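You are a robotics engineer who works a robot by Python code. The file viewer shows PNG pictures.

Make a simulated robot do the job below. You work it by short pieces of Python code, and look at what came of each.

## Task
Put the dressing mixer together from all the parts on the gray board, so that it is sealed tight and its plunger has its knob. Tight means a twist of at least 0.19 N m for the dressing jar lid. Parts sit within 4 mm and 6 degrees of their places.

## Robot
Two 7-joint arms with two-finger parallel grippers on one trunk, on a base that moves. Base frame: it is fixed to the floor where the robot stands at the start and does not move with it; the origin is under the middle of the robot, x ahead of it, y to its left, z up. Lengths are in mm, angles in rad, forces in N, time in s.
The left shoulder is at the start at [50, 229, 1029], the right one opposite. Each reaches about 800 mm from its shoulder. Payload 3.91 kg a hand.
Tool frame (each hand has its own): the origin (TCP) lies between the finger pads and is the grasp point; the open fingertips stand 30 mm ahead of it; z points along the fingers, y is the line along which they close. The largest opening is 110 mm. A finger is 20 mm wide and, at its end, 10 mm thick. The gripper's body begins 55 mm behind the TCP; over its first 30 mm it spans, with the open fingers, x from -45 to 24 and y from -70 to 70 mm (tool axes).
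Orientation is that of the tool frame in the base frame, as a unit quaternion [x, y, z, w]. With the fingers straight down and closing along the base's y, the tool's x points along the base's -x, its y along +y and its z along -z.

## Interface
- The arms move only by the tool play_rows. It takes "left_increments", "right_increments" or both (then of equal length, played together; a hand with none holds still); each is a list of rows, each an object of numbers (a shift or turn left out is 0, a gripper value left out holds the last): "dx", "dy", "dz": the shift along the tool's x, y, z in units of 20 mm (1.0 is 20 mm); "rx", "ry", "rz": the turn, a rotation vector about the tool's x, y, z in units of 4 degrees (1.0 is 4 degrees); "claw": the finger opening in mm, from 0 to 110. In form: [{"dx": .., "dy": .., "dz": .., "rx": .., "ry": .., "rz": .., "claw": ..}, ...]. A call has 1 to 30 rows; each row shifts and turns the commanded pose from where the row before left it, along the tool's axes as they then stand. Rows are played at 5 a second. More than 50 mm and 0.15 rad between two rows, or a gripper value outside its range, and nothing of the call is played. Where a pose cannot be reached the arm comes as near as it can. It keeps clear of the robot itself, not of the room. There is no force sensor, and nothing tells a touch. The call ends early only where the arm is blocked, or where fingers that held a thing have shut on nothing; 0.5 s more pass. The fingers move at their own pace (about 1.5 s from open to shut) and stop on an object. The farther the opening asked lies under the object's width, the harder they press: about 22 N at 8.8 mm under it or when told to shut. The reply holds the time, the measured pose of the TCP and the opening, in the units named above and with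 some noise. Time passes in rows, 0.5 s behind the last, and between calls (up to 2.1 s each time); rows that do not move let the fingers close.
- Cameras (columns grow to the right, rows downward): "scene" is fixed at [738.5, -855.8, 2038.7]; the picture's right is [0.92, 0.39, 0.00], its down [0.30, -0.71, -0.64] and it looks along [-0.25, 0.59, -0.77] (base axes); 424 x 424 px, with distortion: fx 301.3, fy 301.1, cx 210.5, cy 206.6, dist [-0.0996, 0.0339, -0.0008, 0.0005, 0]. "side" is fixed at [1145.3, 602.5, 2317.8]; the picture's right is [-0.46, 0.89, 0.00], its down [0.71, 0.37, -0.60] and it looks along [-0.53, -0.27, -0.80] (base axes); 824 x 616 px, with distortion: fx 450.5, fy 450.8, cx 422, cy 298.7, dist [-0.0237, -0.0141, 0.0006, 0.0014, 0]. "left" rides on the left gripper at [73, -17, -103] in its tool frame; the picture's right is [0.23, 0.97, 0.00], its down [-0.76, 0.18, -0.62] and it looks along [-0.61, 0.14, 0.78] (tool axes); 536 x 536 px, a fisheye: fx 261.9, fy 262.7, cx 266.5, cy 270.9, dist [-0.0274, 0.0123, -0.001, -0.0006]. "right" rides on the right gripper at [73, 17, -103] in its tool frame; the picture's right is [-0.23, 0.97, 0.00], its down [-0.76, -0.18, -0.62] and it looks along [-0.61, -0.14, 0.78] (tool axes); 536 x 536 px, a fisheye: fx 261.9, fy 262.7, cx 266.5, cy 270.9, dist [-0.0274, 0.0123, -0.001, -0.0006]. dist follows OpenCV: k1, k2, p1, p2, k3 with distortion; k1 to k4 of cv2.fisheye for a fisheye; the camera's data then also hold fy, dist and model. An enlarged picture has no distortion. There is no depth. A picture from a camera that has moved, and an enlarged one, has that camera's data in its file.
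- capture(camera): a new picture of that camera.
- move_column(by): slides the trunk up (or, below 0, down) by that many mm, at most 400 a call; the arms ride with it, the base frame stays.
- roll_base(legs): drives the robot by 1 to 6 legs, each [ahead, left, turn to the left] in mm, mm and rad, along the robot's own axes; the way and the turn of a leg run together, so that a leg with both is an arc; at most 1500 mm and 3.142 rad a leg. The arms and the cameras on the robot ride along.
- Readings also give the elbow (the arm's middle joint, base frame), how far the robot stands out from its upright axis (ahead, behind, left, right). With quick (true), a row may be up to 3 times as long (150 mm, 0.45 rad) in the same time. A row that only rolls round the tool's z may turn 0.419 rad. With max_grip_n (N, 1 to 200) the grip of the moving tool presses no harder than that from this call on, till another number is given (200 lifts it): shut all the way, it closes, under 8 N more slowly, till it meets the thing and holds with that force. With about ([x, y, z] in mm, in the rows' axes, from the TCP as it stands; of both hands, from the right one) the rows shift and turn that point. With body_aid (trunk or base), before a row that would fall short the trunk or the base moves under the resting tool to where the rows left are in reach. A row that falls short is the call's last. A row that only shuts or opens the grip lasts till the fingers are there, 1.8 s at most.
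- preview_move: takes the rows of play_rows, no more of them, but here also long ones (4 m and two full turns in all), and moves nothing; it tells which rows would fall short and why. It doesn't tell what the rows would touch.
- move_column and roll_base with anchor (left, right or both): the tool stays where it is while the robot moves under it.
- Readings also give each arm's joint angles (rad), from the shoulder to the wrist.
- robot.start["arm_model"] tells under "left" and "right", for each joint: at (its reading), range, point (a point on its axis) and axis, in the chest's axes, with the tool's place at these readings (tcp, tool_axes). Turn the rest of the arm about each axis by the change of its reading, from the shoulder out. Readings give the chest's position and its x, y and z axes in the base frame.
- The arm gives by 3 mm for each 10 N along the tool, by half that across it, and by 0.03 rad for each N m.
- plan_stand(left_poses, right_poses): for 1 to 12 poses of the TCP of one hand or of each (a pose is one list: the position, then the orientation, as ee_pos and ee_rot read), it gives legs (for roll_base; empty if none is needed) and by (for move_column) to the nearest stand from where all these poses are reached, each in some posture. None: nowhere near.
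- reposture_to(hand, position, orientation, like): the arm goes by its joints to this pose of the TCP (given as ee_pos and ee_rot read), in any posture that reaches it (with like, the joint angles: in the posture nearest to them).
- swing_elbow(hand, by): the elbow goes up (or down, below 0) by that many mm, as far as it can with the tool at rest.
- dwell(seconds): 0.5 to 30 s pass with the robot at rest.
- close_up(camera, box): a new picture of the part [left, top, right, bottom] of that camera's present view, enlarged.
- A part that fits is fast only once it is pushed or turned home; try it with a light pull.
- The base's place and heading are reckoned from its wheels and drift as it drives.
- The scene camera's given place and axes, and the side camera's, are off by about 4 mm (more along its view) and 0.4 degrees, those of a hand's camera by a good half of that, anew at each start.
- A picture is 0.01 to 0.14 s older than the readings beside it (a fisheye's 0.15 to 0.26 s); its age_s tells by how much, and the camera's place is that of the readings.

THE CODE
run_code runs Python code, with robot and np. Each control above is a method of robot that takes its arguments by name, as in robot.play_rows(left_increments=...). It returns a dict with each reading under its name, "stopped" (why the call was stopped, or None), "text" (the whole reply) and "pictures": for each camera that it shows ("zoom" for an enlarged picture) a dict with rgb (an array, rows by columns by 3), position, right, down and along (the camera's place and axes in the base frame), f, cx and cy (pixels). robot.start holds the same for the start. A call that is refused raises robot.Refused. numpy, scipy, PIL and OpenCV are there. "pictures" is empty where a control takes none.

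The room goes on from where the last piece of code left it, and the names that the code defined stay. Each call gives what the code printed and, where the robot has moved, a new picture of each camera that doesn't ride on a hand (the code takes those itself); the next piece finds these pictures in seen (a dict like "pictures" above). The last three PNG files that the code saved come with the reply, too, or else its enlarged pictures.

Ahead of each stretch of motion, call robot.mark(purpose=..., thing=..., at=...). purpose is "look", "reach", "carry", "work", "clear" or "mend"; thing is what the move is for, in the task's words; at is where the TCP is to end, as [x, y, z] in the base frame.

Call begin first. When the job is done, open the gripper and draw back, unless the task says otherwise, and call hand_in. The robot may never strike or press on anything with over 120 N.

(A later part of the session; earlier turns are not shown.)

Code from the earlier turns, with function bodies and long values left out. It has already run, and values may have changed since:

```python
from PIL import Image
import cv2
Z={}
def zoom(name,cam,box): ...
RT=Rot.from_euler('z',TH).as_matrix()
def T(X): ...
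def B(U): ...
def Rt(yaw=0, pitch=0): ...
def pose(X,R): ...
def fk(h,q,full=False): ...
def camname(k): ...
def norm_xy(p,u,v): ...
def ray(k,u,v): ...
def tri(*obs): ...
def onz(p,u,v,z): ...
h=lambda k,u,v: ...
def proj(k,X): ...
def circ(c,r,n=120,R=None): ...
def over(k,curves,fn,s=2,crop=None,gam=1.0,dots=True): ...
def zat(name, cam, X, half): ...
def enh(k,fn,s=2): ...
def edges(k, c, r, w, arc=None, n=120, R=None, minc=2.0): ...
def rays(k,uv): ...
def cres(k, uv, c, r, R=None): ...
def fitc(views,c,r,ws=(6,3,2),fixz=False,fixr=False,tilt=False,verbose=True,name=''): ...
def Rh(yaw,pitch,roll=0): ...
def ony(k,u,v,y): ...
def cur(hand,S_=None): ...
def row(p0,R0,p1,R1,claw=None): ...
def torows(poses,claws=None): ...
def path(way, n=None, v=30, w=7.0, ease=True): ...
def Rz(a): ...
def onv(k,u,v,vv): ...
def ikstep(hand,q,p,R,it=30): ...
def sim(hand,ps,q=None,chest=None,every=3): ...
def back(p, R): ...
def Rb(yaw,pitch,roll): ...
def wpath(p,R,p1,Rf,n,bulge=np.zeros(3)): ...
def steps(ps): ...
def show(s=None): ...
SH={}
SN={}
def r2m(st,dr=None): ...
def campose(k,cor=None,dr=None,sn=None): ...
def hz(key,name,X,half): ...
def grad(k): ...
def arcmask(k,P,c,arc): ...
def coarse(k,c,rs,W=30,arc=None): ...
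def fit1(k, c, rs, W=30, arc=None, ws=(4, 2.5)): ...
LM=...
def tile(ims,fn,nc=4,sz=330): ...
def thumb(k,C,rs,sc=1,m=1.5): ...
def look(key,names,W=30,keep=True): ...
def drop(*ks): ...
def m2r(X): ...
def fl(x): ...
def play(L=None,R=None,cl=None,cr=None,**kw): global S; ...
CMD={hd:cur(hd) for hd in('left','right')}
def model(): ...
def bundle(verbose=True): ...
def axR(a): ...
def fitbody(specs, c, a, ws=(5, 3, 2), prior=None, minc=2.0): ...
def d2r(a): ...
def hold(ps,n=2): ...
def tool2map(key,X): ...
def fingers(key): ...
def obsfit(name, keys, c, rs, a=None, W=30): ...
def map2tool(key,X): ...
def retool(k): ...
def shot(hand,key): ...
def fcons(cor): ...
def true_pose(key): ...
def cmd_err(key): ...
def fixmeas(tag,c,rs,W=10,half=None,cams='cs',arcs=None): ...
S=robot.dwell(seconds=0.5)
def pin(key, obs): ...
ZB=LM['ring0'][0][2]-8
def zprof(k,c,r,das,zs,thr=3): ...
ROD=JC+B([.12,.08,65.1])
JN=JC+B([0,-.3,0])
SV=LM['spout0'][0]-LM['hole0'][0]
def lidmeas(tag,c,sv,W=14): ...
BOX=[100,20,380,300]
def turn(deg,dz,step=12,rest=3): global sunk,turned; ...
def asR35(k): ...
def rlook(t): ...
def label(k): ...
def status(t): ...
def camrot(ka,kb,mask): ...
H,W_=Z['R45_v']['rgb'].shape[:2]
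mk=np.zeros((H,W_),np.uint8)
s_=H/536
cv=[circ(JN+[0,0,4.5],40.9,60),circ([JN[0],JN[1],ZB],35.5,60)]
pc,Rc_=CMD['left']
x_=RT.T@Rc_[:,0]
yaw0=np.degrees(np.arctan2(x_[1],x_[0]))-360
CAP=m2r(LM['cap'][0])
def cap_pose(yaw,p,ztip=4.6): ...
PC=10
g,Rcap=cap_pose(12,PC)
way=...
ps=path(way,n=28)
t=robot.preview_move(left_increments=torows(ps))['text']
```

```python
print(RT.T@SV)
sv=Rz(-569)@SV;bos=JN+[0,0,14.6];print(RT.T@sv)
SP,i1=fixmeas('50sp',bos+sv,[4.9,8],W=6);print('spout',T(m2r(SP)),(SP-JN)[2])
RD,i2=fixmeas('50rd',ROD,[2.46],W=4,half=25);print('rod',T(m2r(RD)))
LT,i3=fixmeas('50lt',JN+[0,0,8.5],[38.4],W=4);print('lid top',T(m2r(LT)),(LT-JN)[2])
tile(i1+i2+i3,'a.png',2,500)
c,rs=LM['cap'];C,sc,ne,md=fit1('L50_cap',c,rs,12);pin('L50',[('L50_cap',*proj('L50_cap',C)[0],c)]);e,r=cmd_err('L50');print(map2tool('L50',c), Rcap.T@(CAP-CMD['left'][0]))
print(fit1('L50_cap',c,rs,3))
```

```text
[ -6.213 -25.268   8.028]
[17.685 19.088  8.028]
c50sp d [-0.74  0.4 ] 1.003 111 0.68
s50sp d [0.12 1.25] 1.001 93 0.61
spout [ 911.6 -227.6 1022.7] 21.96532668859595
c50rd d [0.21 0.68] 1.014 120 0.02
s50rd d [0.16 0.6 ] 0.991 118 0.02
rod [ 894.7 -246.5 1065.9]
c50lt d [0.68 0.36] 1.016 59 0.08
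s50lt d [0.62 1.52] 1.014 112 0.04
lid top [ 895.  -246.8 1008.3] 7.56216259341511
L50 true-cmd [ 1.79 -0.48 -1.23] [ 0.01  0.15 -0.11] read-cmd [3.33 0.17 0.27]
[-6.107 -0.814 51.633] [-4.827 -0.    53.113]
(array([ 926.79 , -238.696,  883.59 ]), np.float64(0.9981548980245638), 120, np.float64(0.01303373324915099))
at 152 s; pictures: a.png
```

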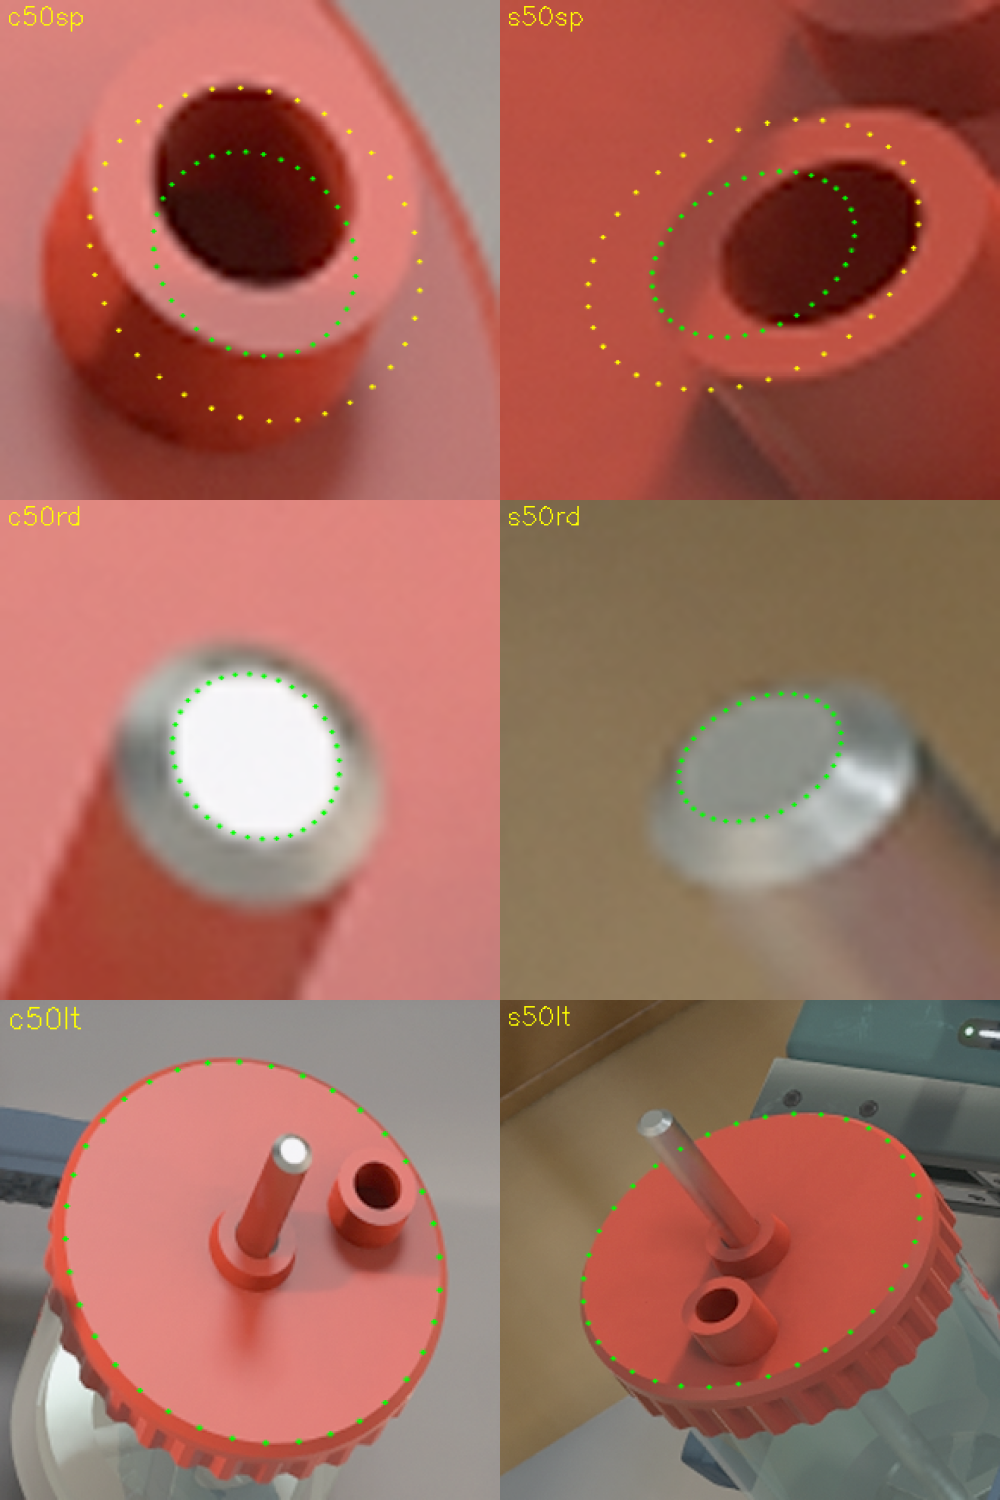

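```python
sv=Rz(-569+7)@SV;bos=np.array([LT[0],LT[1],JN[2]+13.7])
SP,i1=fixmeas('50sp',bos+sv,[4.9,8],W=0);print('spout',T(m2r(SP)),(SP-JN)[2]);d=RT.T@d2r(SP-LT);print(d,np.hypot(*d[:2]),np.degrees(np.arctan2(d[1],d[0])))
LT,i3=fixmeas('50lt',LT,[39.0],W=0);print('lid top',T(m2r(LT)),(LT-JN)[2])
tile(i1+i3,'a.png',2,450)
```

```text
c50sp d [-0.68  0.79] 1.002 236 0.04
s50sp d [-0.72 -0.31] 0.999 236 0.02
spout [ 909.3 -225.1 1023.3] 22.602734080629602
[14.327 21.699 15.041] 26.00194121316603 56.56501774739357
c50lt d [0.02 0.01] 1.001 99 0.09
s50lt d [-0.04 -0.01] 0.999 112 0.04
lid top [ 895.  -246.8 1008.3] 7.5828953762504625
at 152 s; pictures: a.png
```

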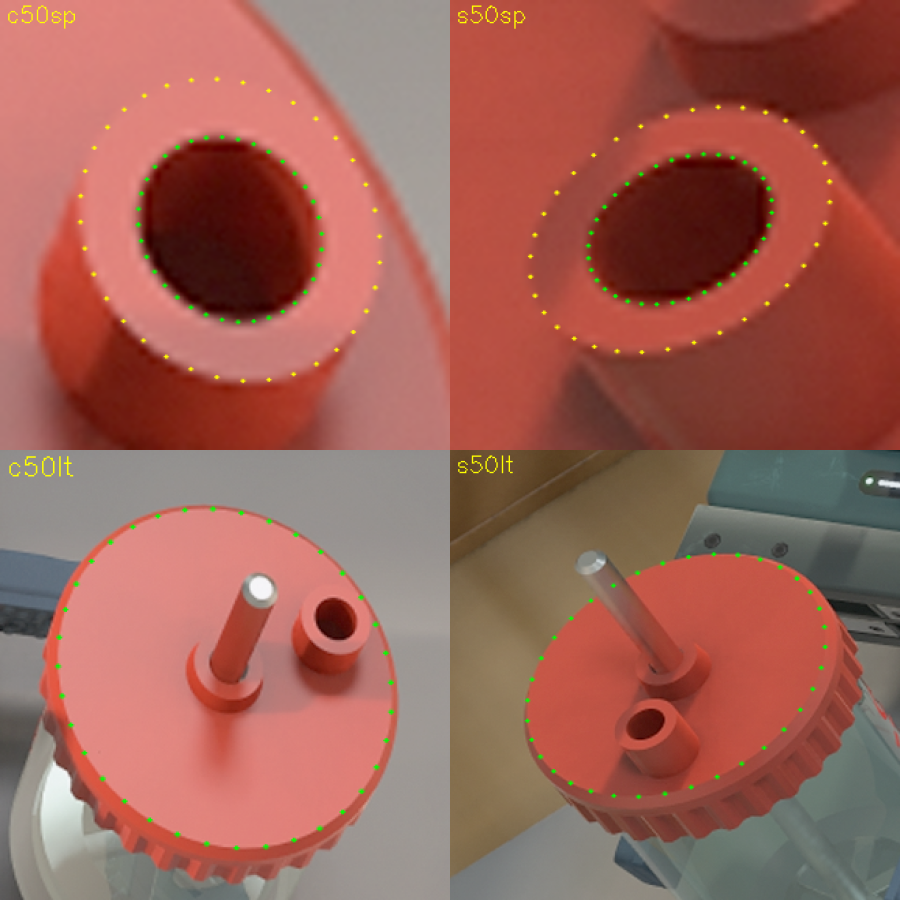

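```python
ims=[]
for k,tot in(('R43_v',413),('R44_v',461),('R45_v',509),('R46_v',569)):
    cv=[circ(JN+[0,0,14.6+(540-min(tot,540))/90]+Rz(-tot+d)@SV,8,24) for d in(0,9.4)]
    u,v=proj(k,cv[0].mean(0))[0];ims.append(over(k,cv,None,5,crop=(u-50,v-50,u+50,v+50)))
tile(ims,'a.png',2,500)
```

```text
at 152 s; pictures: a.png
```

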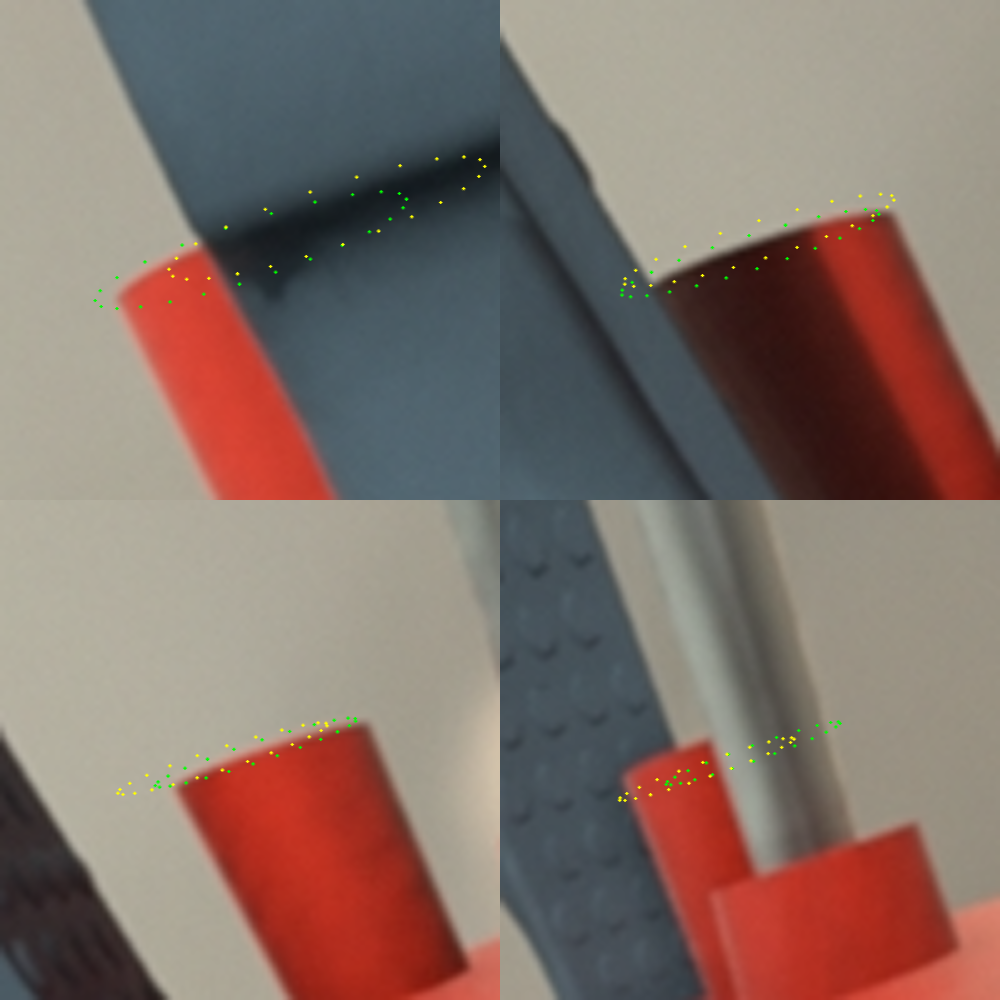

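```python
g,Rcap=cap_pose(12,PC,4.0);gc=g-e
ps=path([CMD['left'],(gc,Rcap)],n=4)
robot.mark(purpose='reach',thing='spout cap',at=fl(gc))
play(L=hold(ps,2),cl=[42]*5+[0])
shot('left','L51');k=hz('L51','cap',c,22);C,sc,ne,md=fit1(k,c,rs,4);print(sc,ne,md,map2tool('L51',C))
zat('c51','scene',c,45);zat('s51','side',c,45)
tile([Z['L51']['rgb'],thumb(k,C,rs,sc,2),Z['c51']['rgb'],Z['s51']['rgb']],'a.png',2,500)
```

```text
t 153.6 stopped None
left T[954.4  24.4 905.9] grip 20.9 q [1.553, 0.735, -1.845, 0.607, -1.403, 1.236, 0.368] elbow [ 625.9   42.8 1138.1] | err [0.96 1.33 0.54] rot [-0.03  0.13 -0.11]
right T[ 885.9 -252.6  924.8] grip 70.7 q [1.129, -0.168, -1.457, 0.766, -0.59, -0.051, -1.412] elbow [ 488.4 -520.1 1022.3] | err [ 0.43 -0.78 -1.94] rot [-0.23  0.2  -0.07]
chest [ 225.  -280.1 1149.2] [136.1, -329.3, -0.566]
{"left joints allow a turn about the tool's z of": [3.316, -2.618]}
1.004352760789824 38 0.872205030874289 [ 1.532  0.837 21.9  ]
at 154 s; pictures: scene, side, a.png
```

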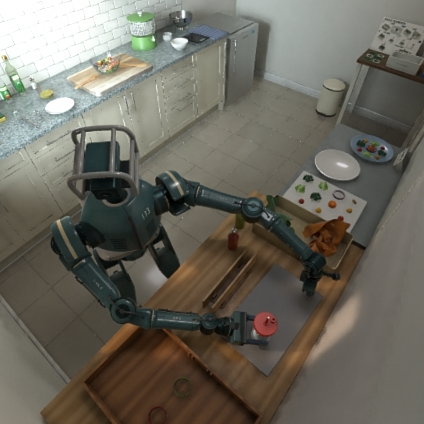

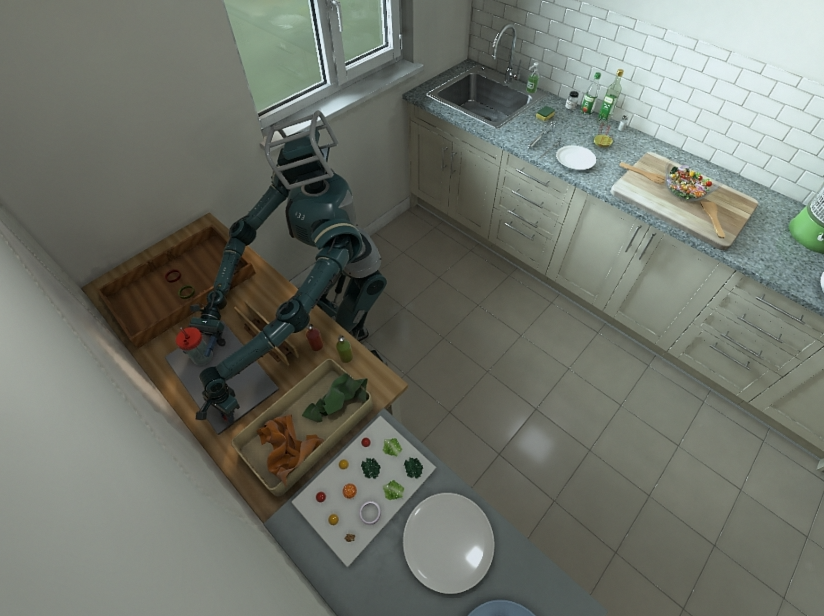

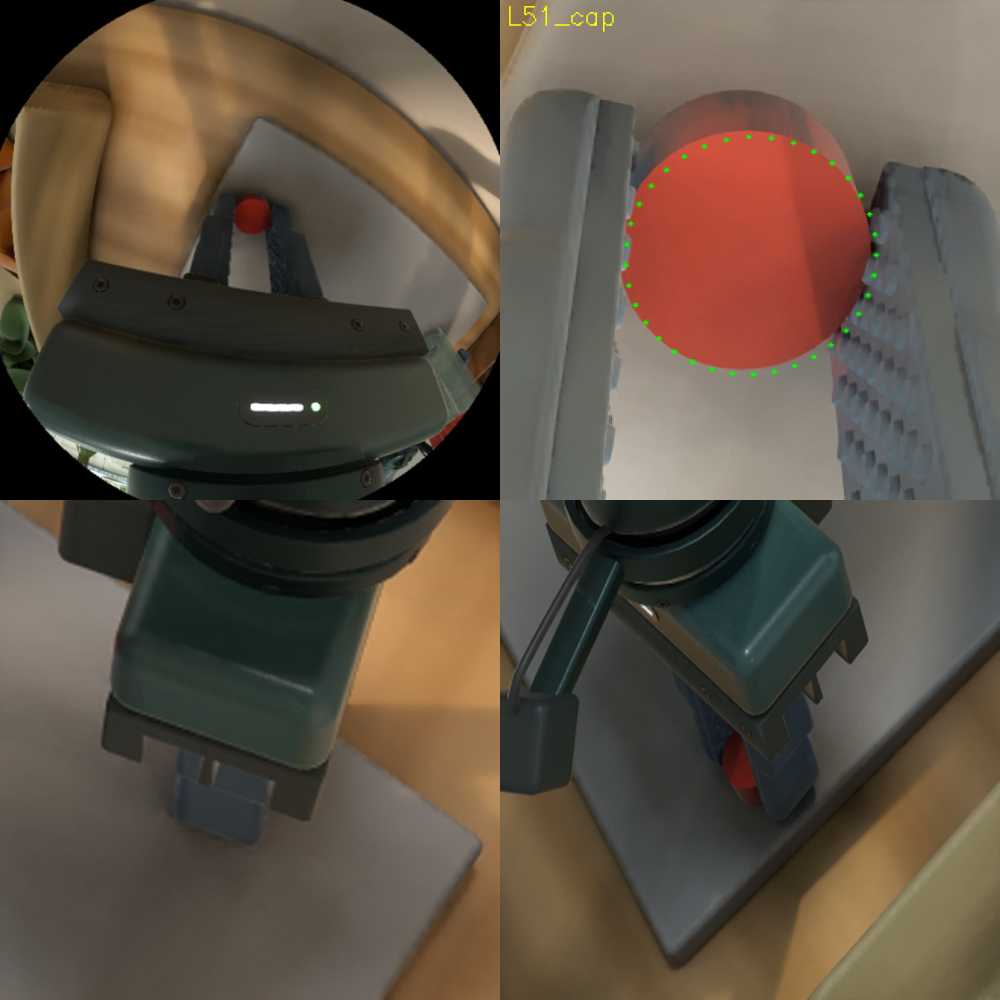

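```python
C,sc,ne,md=fit1('L51_cap',C+d2r([0,0,0])+RT@[0.5,0.4,0],rs,0,ws=(8,4,2.5));capT=map2tool('L51',C);print(sc,ne,md,capT)
YS=55;Rs_=Rh(YS,PC,180);SPr=m2r(SP)
def over_spout(gap): return SPr+[0,0,13+gap]-Rs_@capT
p1=over_spout(5)
way=[CMD['left'],(gc+RT@[-2,-10,45],Rh(15,PC,180)),(p1+RT@[20,110,-5],Rh(42,PC,180)),(p1+RT@[4,22,10],Rs_),(p1,Rs_)]
ps=path(way,v=28,w=7);print(len(ps));sim('left',ps,every=2)
t=robot.preview_move(left_increments=torows(ps))['text'];print(t)
```

```text
1.0058972693487704 107 0.023563863462975173 [ 1.897  0.172 21.964]
15
0 [ 1.56  0.75 -1.85  0.63 -1.41  1.23  0.38] err 0.0 tcp [954.  23. 905.] elbow [ 626.   44. 1140.] D 592
2 [ 1.62  0.76 -1.86  0.68 -1.43  1.28  0.45] err 0.0 tcp [952.  18. 934.] elbow [ 624.   48. 1155.] D 589
4 [ 1.72  0.75 -1.88  0.76 -1.45  1.37  0.65] err 0.0 tcp [948.  -4. 980.] elbow [ 623.   46. 1179.] D 582
6 [ 1.81  0.7  -1.89  0.82 -1.47  1.47  0.91] err 0.0 tcp [ 940.  -47. 1020.] elbow [ 626.   32. 1201.] D 575
8 [ 1.86  0.61 -1.89  0.84 -1.46  1.55  1.16] err 0.0 tcp [ 930.  -98. 1050.] elbow [ 631.    5. 1218.] D 574
10 [ 1.87  0.5  -1.88  0.81 -1.44  1.6   1.37] err 0.0 tcp [ 920. -149. 1065.] elbow [ 636.  -28. 1226.] D 577
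12 [ 1.87  0.36 -1.88  0.72 -1.42  1.65  1.57] err 0.0 tcp [ 910. -205. 1073.] elbow [ 639.  -71. 1230.] D 585
14 [ 1.84  0.31 -1.87  0.71 -1.41  1.64  1.61] err 0.0 tcp [ 906. -230. 1063.] elbow [ 640.  -87. 1225.] D 586
every row is in reach
at 154 s; pictures: scene, side
```

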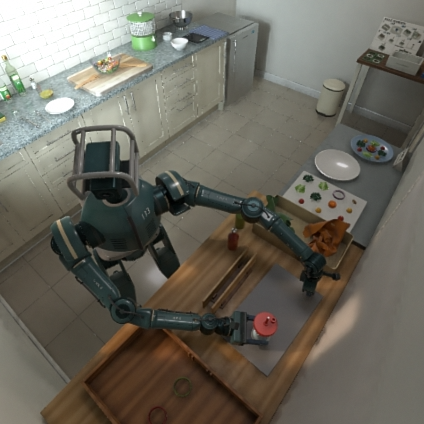

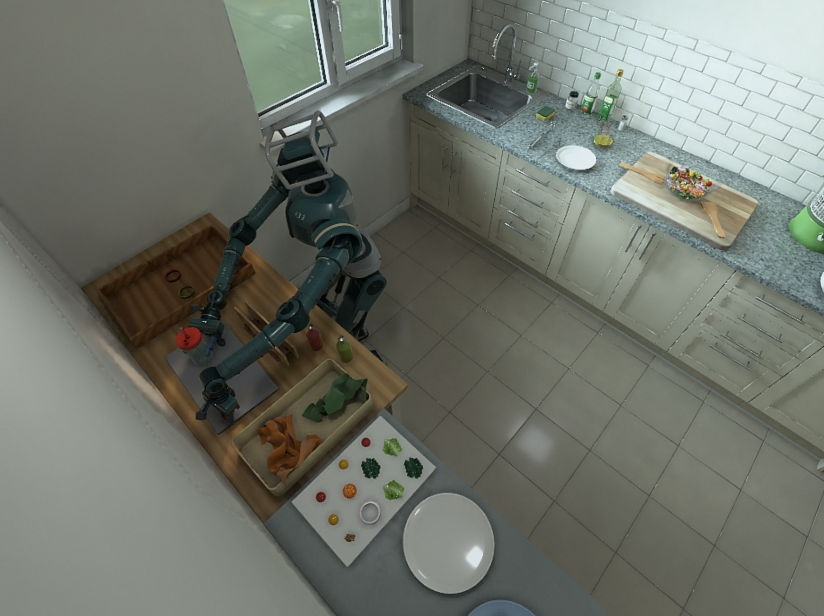

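```python
robot.mark(purpose='carry',thing='spout cap',at=fl(p1))
play(L=hold(ps,3))
shot('left','L52');hz('L52','cap',SP+[0,0,12],26);hz('L52','lid',LT,48);rlook(52)
zat('s52','side',SP+[0,0,5],40);zat('c52','scene',SP+[0,0,5],45)
tile([Z[k]['rgb'] for k in('L52_cap','L52_lid','R52_top','s52','c52','R52_v')],'a.png',3,500)
```

```text
t 157.1 stopped None
left T[ 906.1 -230.7 1063.8] grip 20.8 q [1.847, 0.297, -1.89, 0.696, -1.398, 1.634, 1.609] elbow [ 639.4  -90.3 1229.4] | err [ 0.11 -1.05  1.2 ] rot [0.07 0.06 0.01]
right T[ 885.9 -252.6  924.8] grip 70.7 q [1.126, -0.168, -1.452, 0.763, -0.593, -0.047, -1.414] elbow [ 488.4 -520.1 1022.3] | err [ 0.43 -0.78 -1.94] rot [-0.18  0.23 -0.31]
chest [ 224.9 -280.  1150.1] [136.1, -329.3, -0.566]
{"left joints allow a turn about the tool's z of": [4.538, -1.396]}
at 157 s; pictures: scene, side, a.png
```

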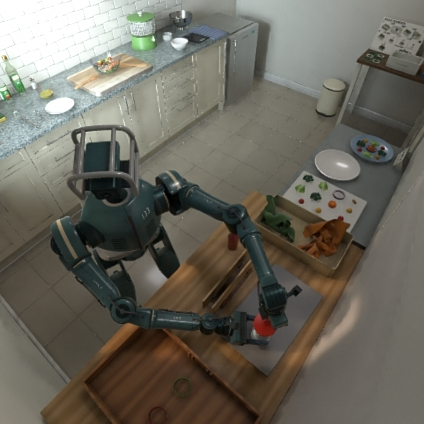

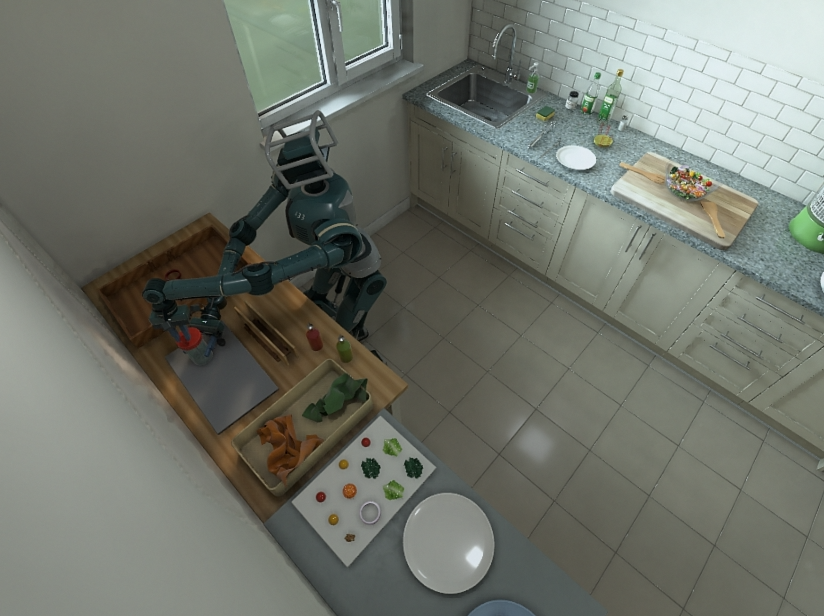

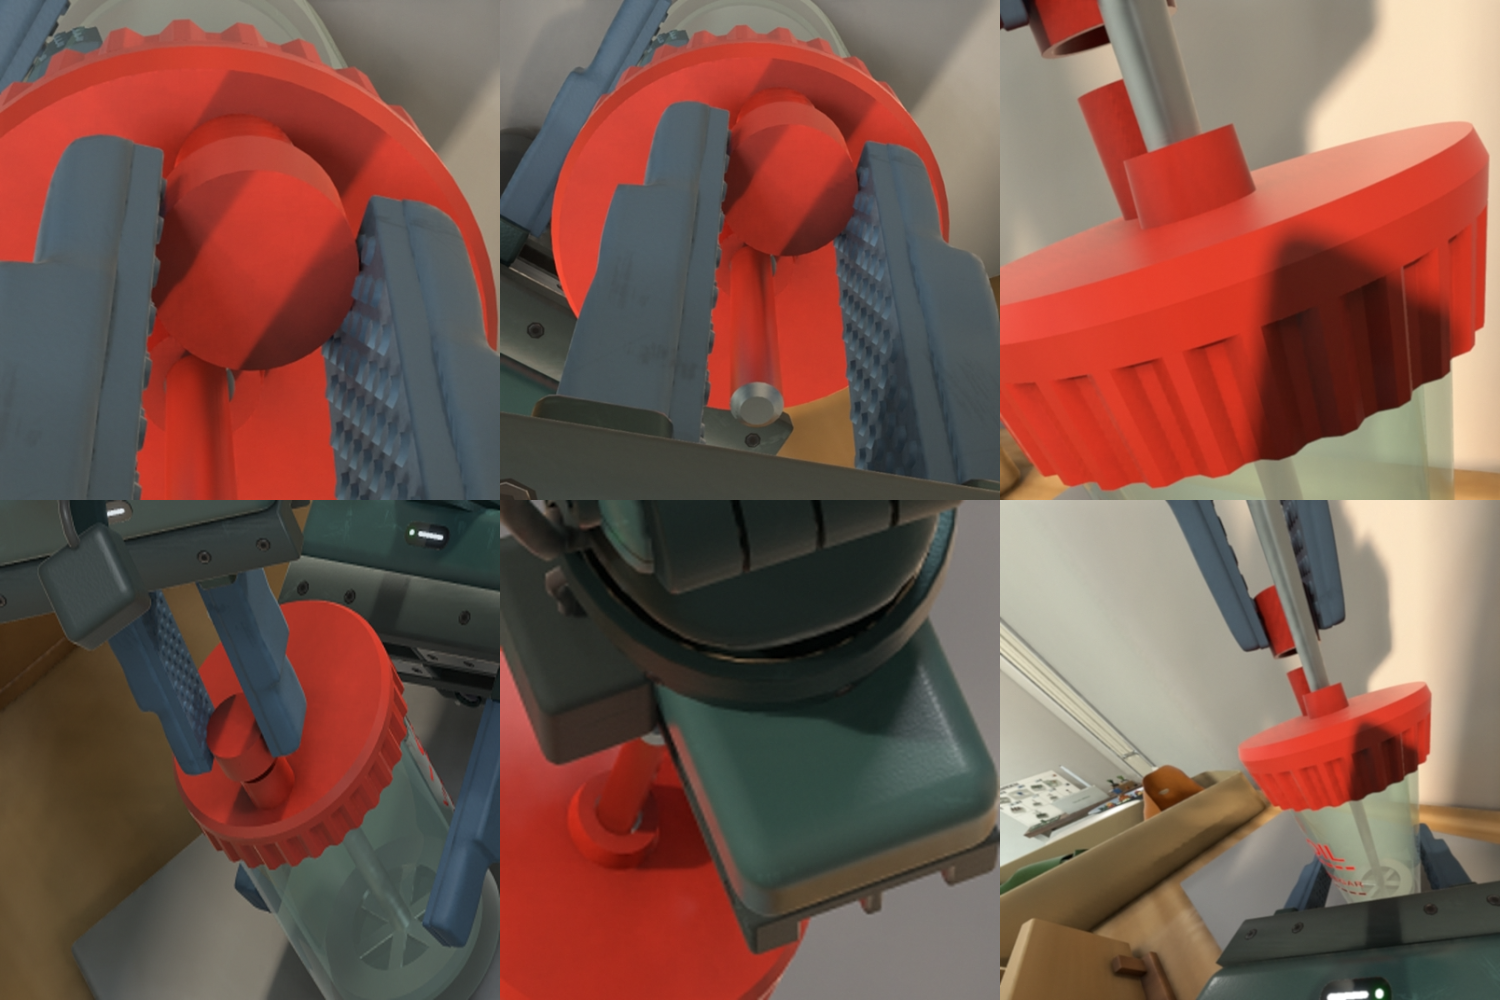

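```python
def tri2(ob):
    A=np.zeros((3,3));b_=np.zeros(3)
    for k,C in ob: o,d=ray(k,*proj(k,C)[0]);M=np.eye(3)-np.outer(d,d);A+=M;b_+=M@o
    X=np.linalg.solve(A,b_);return X,[round(float(np.linalg.norm(np.cross(X-ray(k,*proj(k,C)[0])[0],ray(k,*proj(k,C)[0])[1]))),2) for k,C in ob]
hz('L52','rod',RD,12)
C1,s1,n1,m1=fit1('L52_lid',LT,[39.0],3,ws=(5,3,2));C2,s2,n2,m2=fit1('L52_rod',RD,[2.46,4.0],3,ws=(5,3,2))
print(RT.T@(C1-LT),s1,n1,m1);print(RT.T@(C2-RD),s2,n2,m2)
ims=[thumb('L52_lid',C1,[39.],s1),thumb('L52_rod',C2,[2.46,4],s2)]
pin('L52',[('L52_lid',*proj('L52_lid',C1)[0],LT),('L52_rod',*proj('L52_rod',C2)[0],RD)]);cmd_err('L52')
ct=tool2map('L52',capT)[0];print('pred',RT.T@(ct-SP))
C3,s3,n3,m3=fit1('L52_cap',ct,[11.],0,ws=(8,4,2.5));print(RT.T@(C3-SP),s3,n3,m3)
zat('s52b','side',ct-[0,0,8],26);C4,s4,n4,m4=fit1('s52b',ct,[11.],2,ws=(6,4,2.5));print(RT.T@(C4-SP),s4,n4,m4)
X,res=tri2([('L52_cap',C3),('s52b',C4)]);print('tri',RT.T@(X-SP),res)
cv=[circ(X,11,40),circ(X-[0,0,13],11,40),circ(SP,8,30),circ(SP-[0,0,15],8,30)]
tile(ims+[over('L52_cap',cv,None,2),over('s52b',cv,None,2)],'a.png',2,700)
```

```text
[0.401 1.162 0.   ] 1.0008679498193487 74 0.15345169539767142
[-0.025 -0.367  0.   ] 1.0112091571221582 64 0.667212042887852
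L52 true-cmd [-0.11 -0.8  -2.23] [-0.26  0.02  0.02] read-cmd [ 0.11 -1.05  1.2 ]
pred [-0.128 -0.89  15.752]
[-0.185 -0.876 15.752] 1.0064395775366761 100 0.16815285509681666
[-0.024 -2.557 15.752] 0.9914169130056724 105 0.25964009195384513
tri [ 0.088  0.34  19.052] [0.03, 0.03]
at 157 s; pictures: a.png
```

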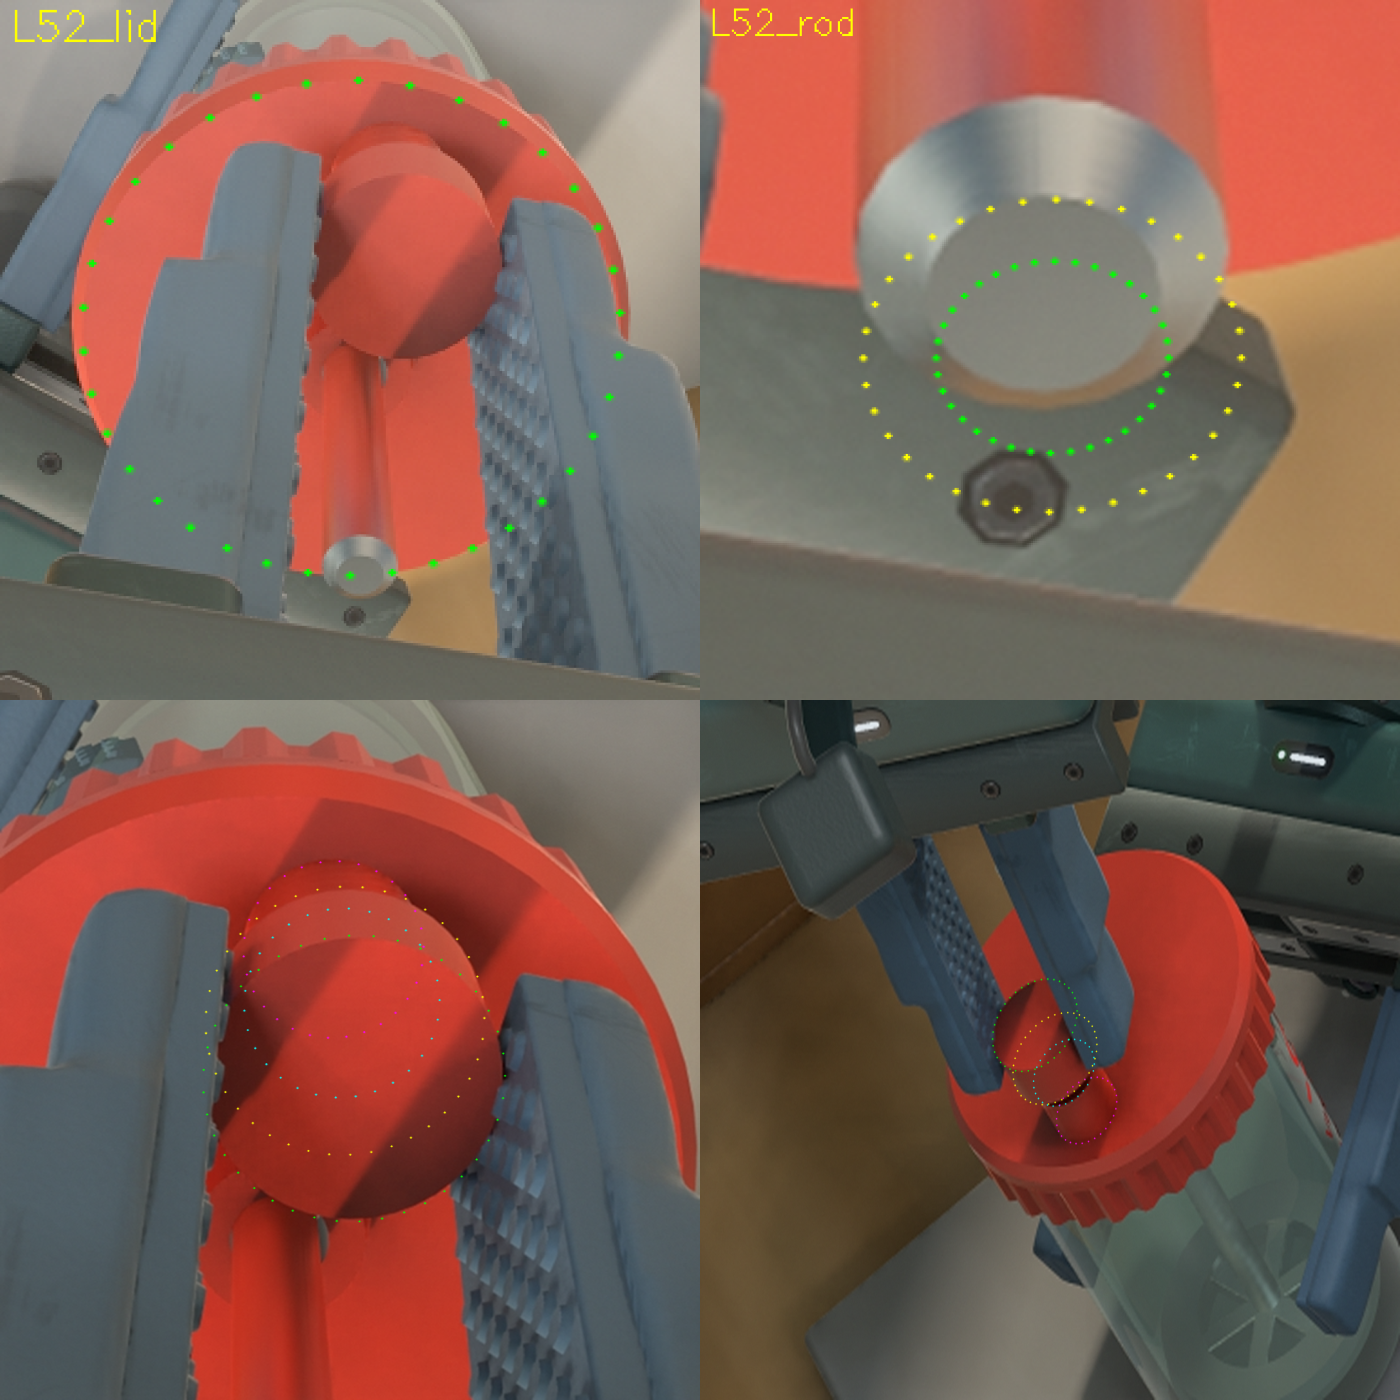

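```python
SN['L52']['n']=np.zeros(6)
C1,s1,n1,m1=fit1('L52_lid',LT,[39.0],3,ws=(5,3,2));C2,s2,n2,m2=fit1('L52_rod',RD+(C1-LT),[2.46],0,ws=(12,6,3,2))
print(RT.T@(C1-LT),s1,n1,m1);print(RT.T@(C2-RD),s2,n2,m2)
ims=[thumb('L52_rod',C2,[2.46],s2,2.5)]
pin('L52',[('L52_lid',*proj('L52_lid',C1)[0],LT),('L52_rod',*proj('L52_rod',C2)[0],RD)]);cmd_err('L52')
ct=tool2map('L52',capT)[0];print('pred',RT.T@(ct-SP))
C3,s3,n3,m3=fit1('L52_cap',ct,[11.],0,ws=(8,4,2.5));print(RT.T@(C3-SP),s3,n3,m3)
X,res=tri2([('L52_cap',C3),('s52b',C4)]);print('tri',RT.T@(X-SP),res)
shot('right','R52');hz('R52','cap',SP+[0,0,6],20);hz('R52','lid',LT,48)
cv=[circ(X,11,40),circ(X-[0,0,13],11,40),circ(SP,8,30),circ(SP-[0,0,15],8,30),circ(LT+[0,0,7],8,30),circ(X-[0,0,13],9,40)]
tile(ims+[over('L52_cap',cv[:4],None,2),over('R52_cap',cv,None,2),Z['R52_cap']['rgb']],'a.png',2,750)
```

```text
[0.401 1.162 0.   ] 1.0008679498193487 74 0.15345169539767142
[0.438 1.213 0.   ] 1.0122927719010233 117 0.007231937176767806
L52 true-cmd [ 0.01 -0.74 -0.32] [ 0.11 -0.05  0.03] read-cmd [ 0.11 -1.05  1.2 ]
pred [ 0.018 -0.699 17.692]
[-0.03  -0.683 17.692] 1.0047494066642586 101 0.21063445214244736
tri [ 0.019 -0.552 18.046] [0.02, 0.02]
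at 157 s; pictures: a.png
```

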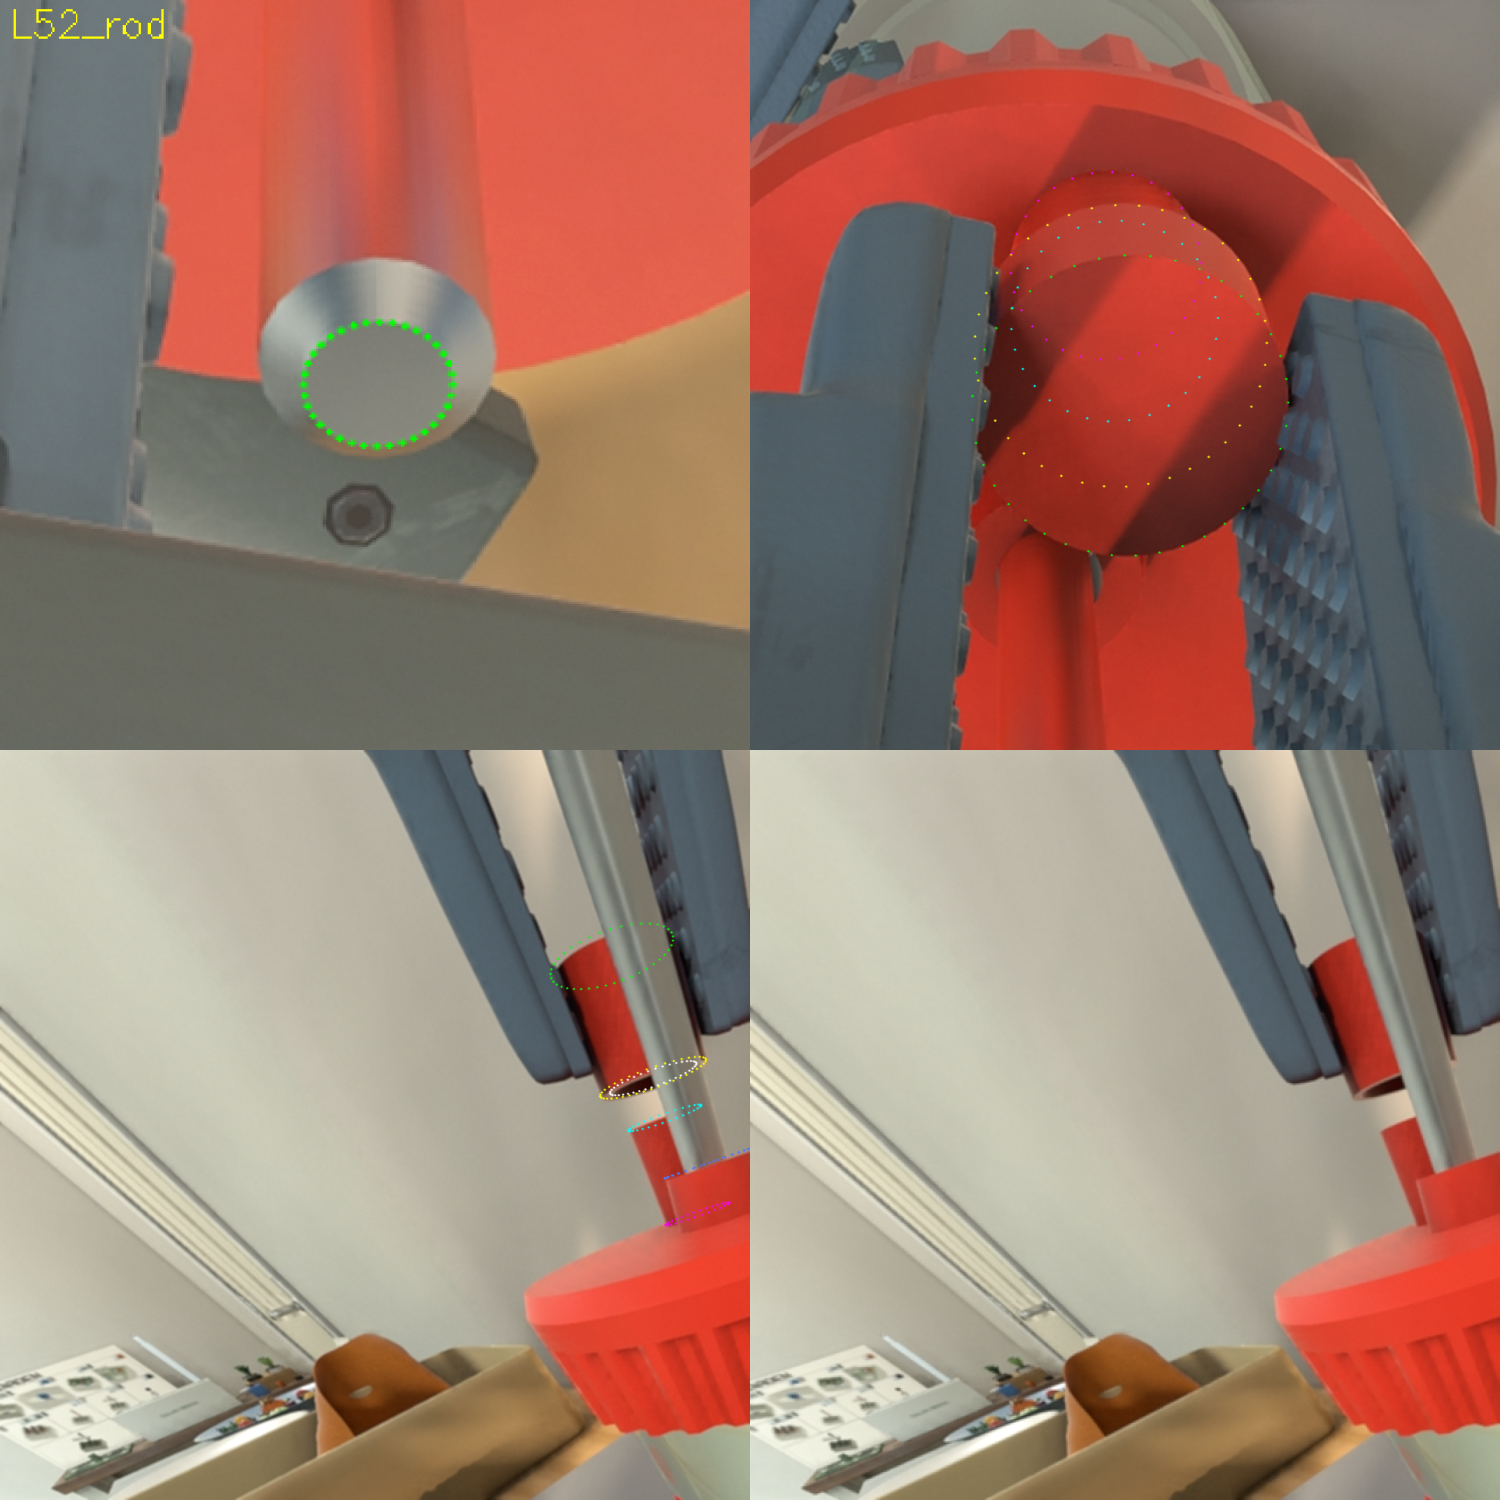

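```python
p1c=CMD['left'][0]-d2r((X-SP)*[1,1,0])
ps=[CMD['left']]+[(p1c-[0,0,d],Rs_) for d in(1.5,4.5,8,12,15,17)]
robot.mark(purpose='work',thing='spout cap',at=fl(ps[-1][0]))
play(L=hold(ps,2))
def capmeas(t,z):
    key=f'L{t}';shot('left',key);hz(key,'cap',SP+[0,0,z],26);hz(key,'lid',LT,48)
    C1,s1,n1,m1=fit1(key+'_lid',LT,[39.0],3,ws=(5,3,2));pin(key,[(key+'_lid',*proj(key+'_lid',C1)[0],LT)])
    zat(f's{t}b','side',SP+[0,0,z-6],26);zoom(f'R{t}_sp','right',[160,30,230,100]);SH[f'R{t}_sp']='R52'
    for f_ in('position',):Z[f'R{t}_sp'][f_]=Z['R52'][f_]
    C4,s4,n4,m4=fit1(f's{t}b',SP+[0,0,z],[11.],3,ws=(6,4,2.5))
    o,d=ray(f's{t}b',*proj(f's{t}b',C4)[0]);lam=((SP-o)[:2]@d[:2])/(d[:2]@d[:2]);X=o+lam*d
    print('cap top over spout top (side cam)',(RT.T@(X-SP)).round(2),round(s4,3),n4,round(m4,2),'| by hand pose',(RT.T@(tool2map(key,capT)[0]-SP)).round(2))
    cv=[circ(X,11,40),circ(X-[0,0,13],11,40),circ(SP-[0,0,15],8,30)]
    tile([over(key+'_cap',[circ(tool2map(key,capT)[0],11,40)],None,2),over(f's{t}b',cv,None,2),Z[f'R{t}_sp']['rgb']],'a.png',3,600);return X
X=capmeas(53,2)
```

```text
t 158.8 stopped None
left T[ 905.4 -228.6 1048.6] grip 20.8 q [1.831, 0.318, -1.894, 0.733, -1.407, 1.604, 1.628] elbow [ 640.2  -80.6 1222.4] | err [-0.56  0.49  3.  ] rot [ 0.07 -0.36  0.09]
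right T[ 885.8 -252.5  924.9] grip 70.7 q [1.127, -0.171, -1.456, 0.759, -0.593, -0.047, -1.414] elbow [ 487.1 -523.1 1022.5] | err [ 0.38 -0.59 -1.84] rot [-0.3   0.07 -0.47]
chest [ 224.5 -280.2 1150.1] [136.1, -329.3, -0.566]
{"left joints allow a turn about the tool's z of": [4.538, -1.396]}
cap top over spout top (side cam) [ 0.07 -0.    4.23] 0.993 103 0.26 | by hand pose [ 0.04 -0.05  3.79]
at 159 s; pictures: scene, side, a.png
```

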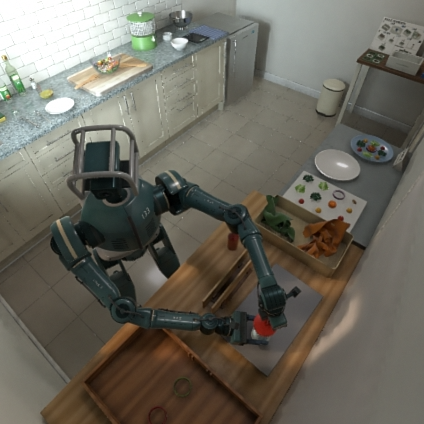

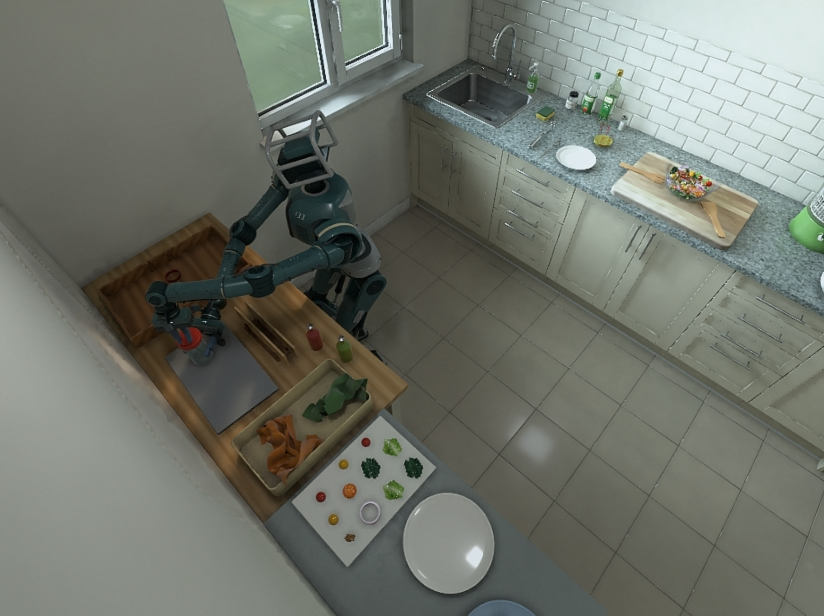

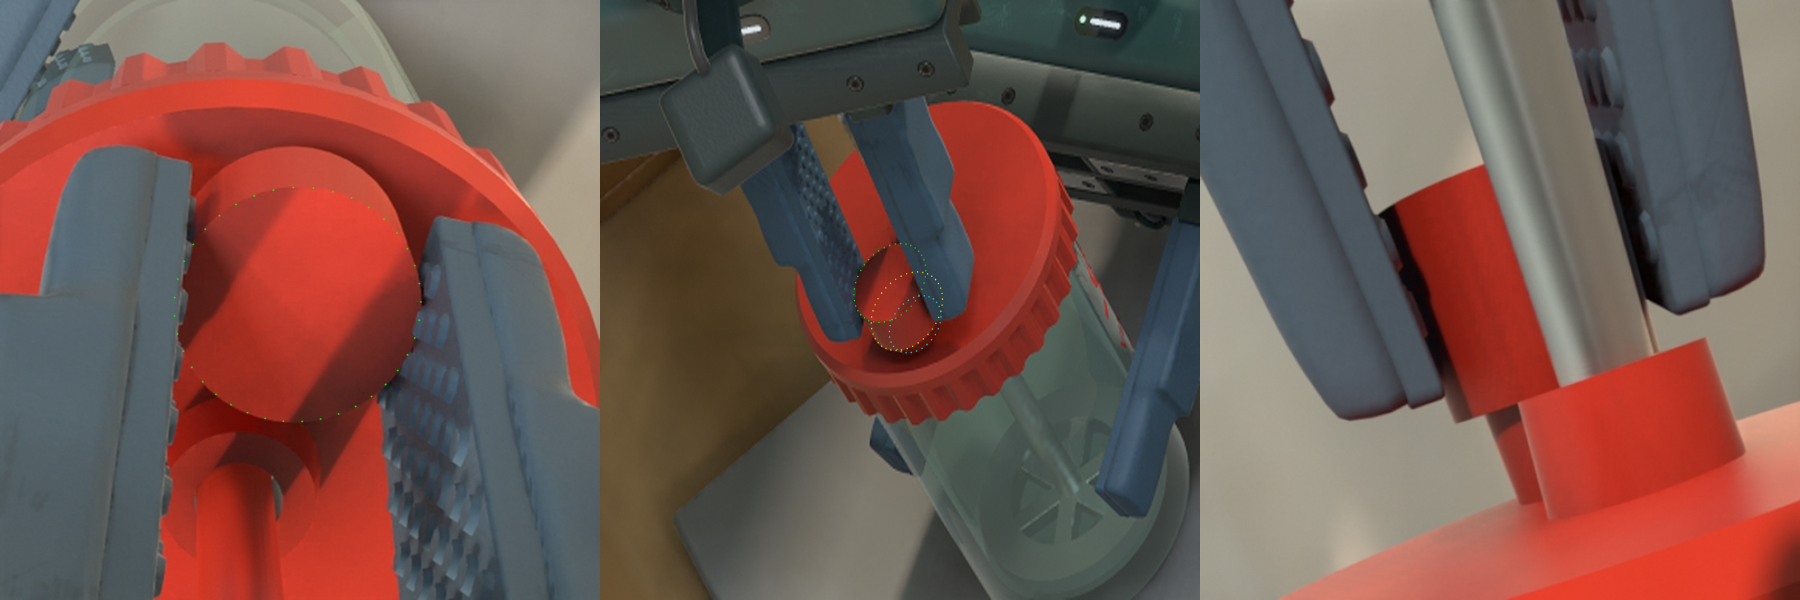

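```python
ps=[CMD['left']]+[(p1c-[0,0,d],Rs_) for d in(18.5,20,21.5)]
robot.mark(purpose='work',thing='spout cap',at=fl(ps[-1][0]))
play(L=hold(ps,2));X=capmeas(54,2.5)
```

```text
t 159.9 stopped None
left T[ 908.2 -229.4 1049.3] grip 20.8 q [1.826, 0.309, -1.894, 0.719, -1.407, 1.604, 1.623] elbow [ 638.6  -87.  1218.7] | err [ 2.26 -0.27  8.2 ] rot [ 0.07 -0.36  0.09]
right T[ 885.9 -252.5  924.9] grip 70.7 q [1.127, -0.173, -1.454, 0.754, -0.592, -0.045, -1.412] elbow [ 489.7 -520.7 1025.4] | err [ 0.5  -0.66 -1.84] rot [-0.22  0.29 -0.49]
chest [ 224.1 -279.  1149.9] [136.1, -329.3, -0.566]
{"left joints allow a turn about the tool's z of": [4.538, -1.396]}
cap top over spout top (side cam) [ 0.52 -0.02  3.7 ] 0.994 103 0.25 | by hand pose [ 0.04 -0.35  3.03]
at 160 s; pictures: scene, side, a.png
```

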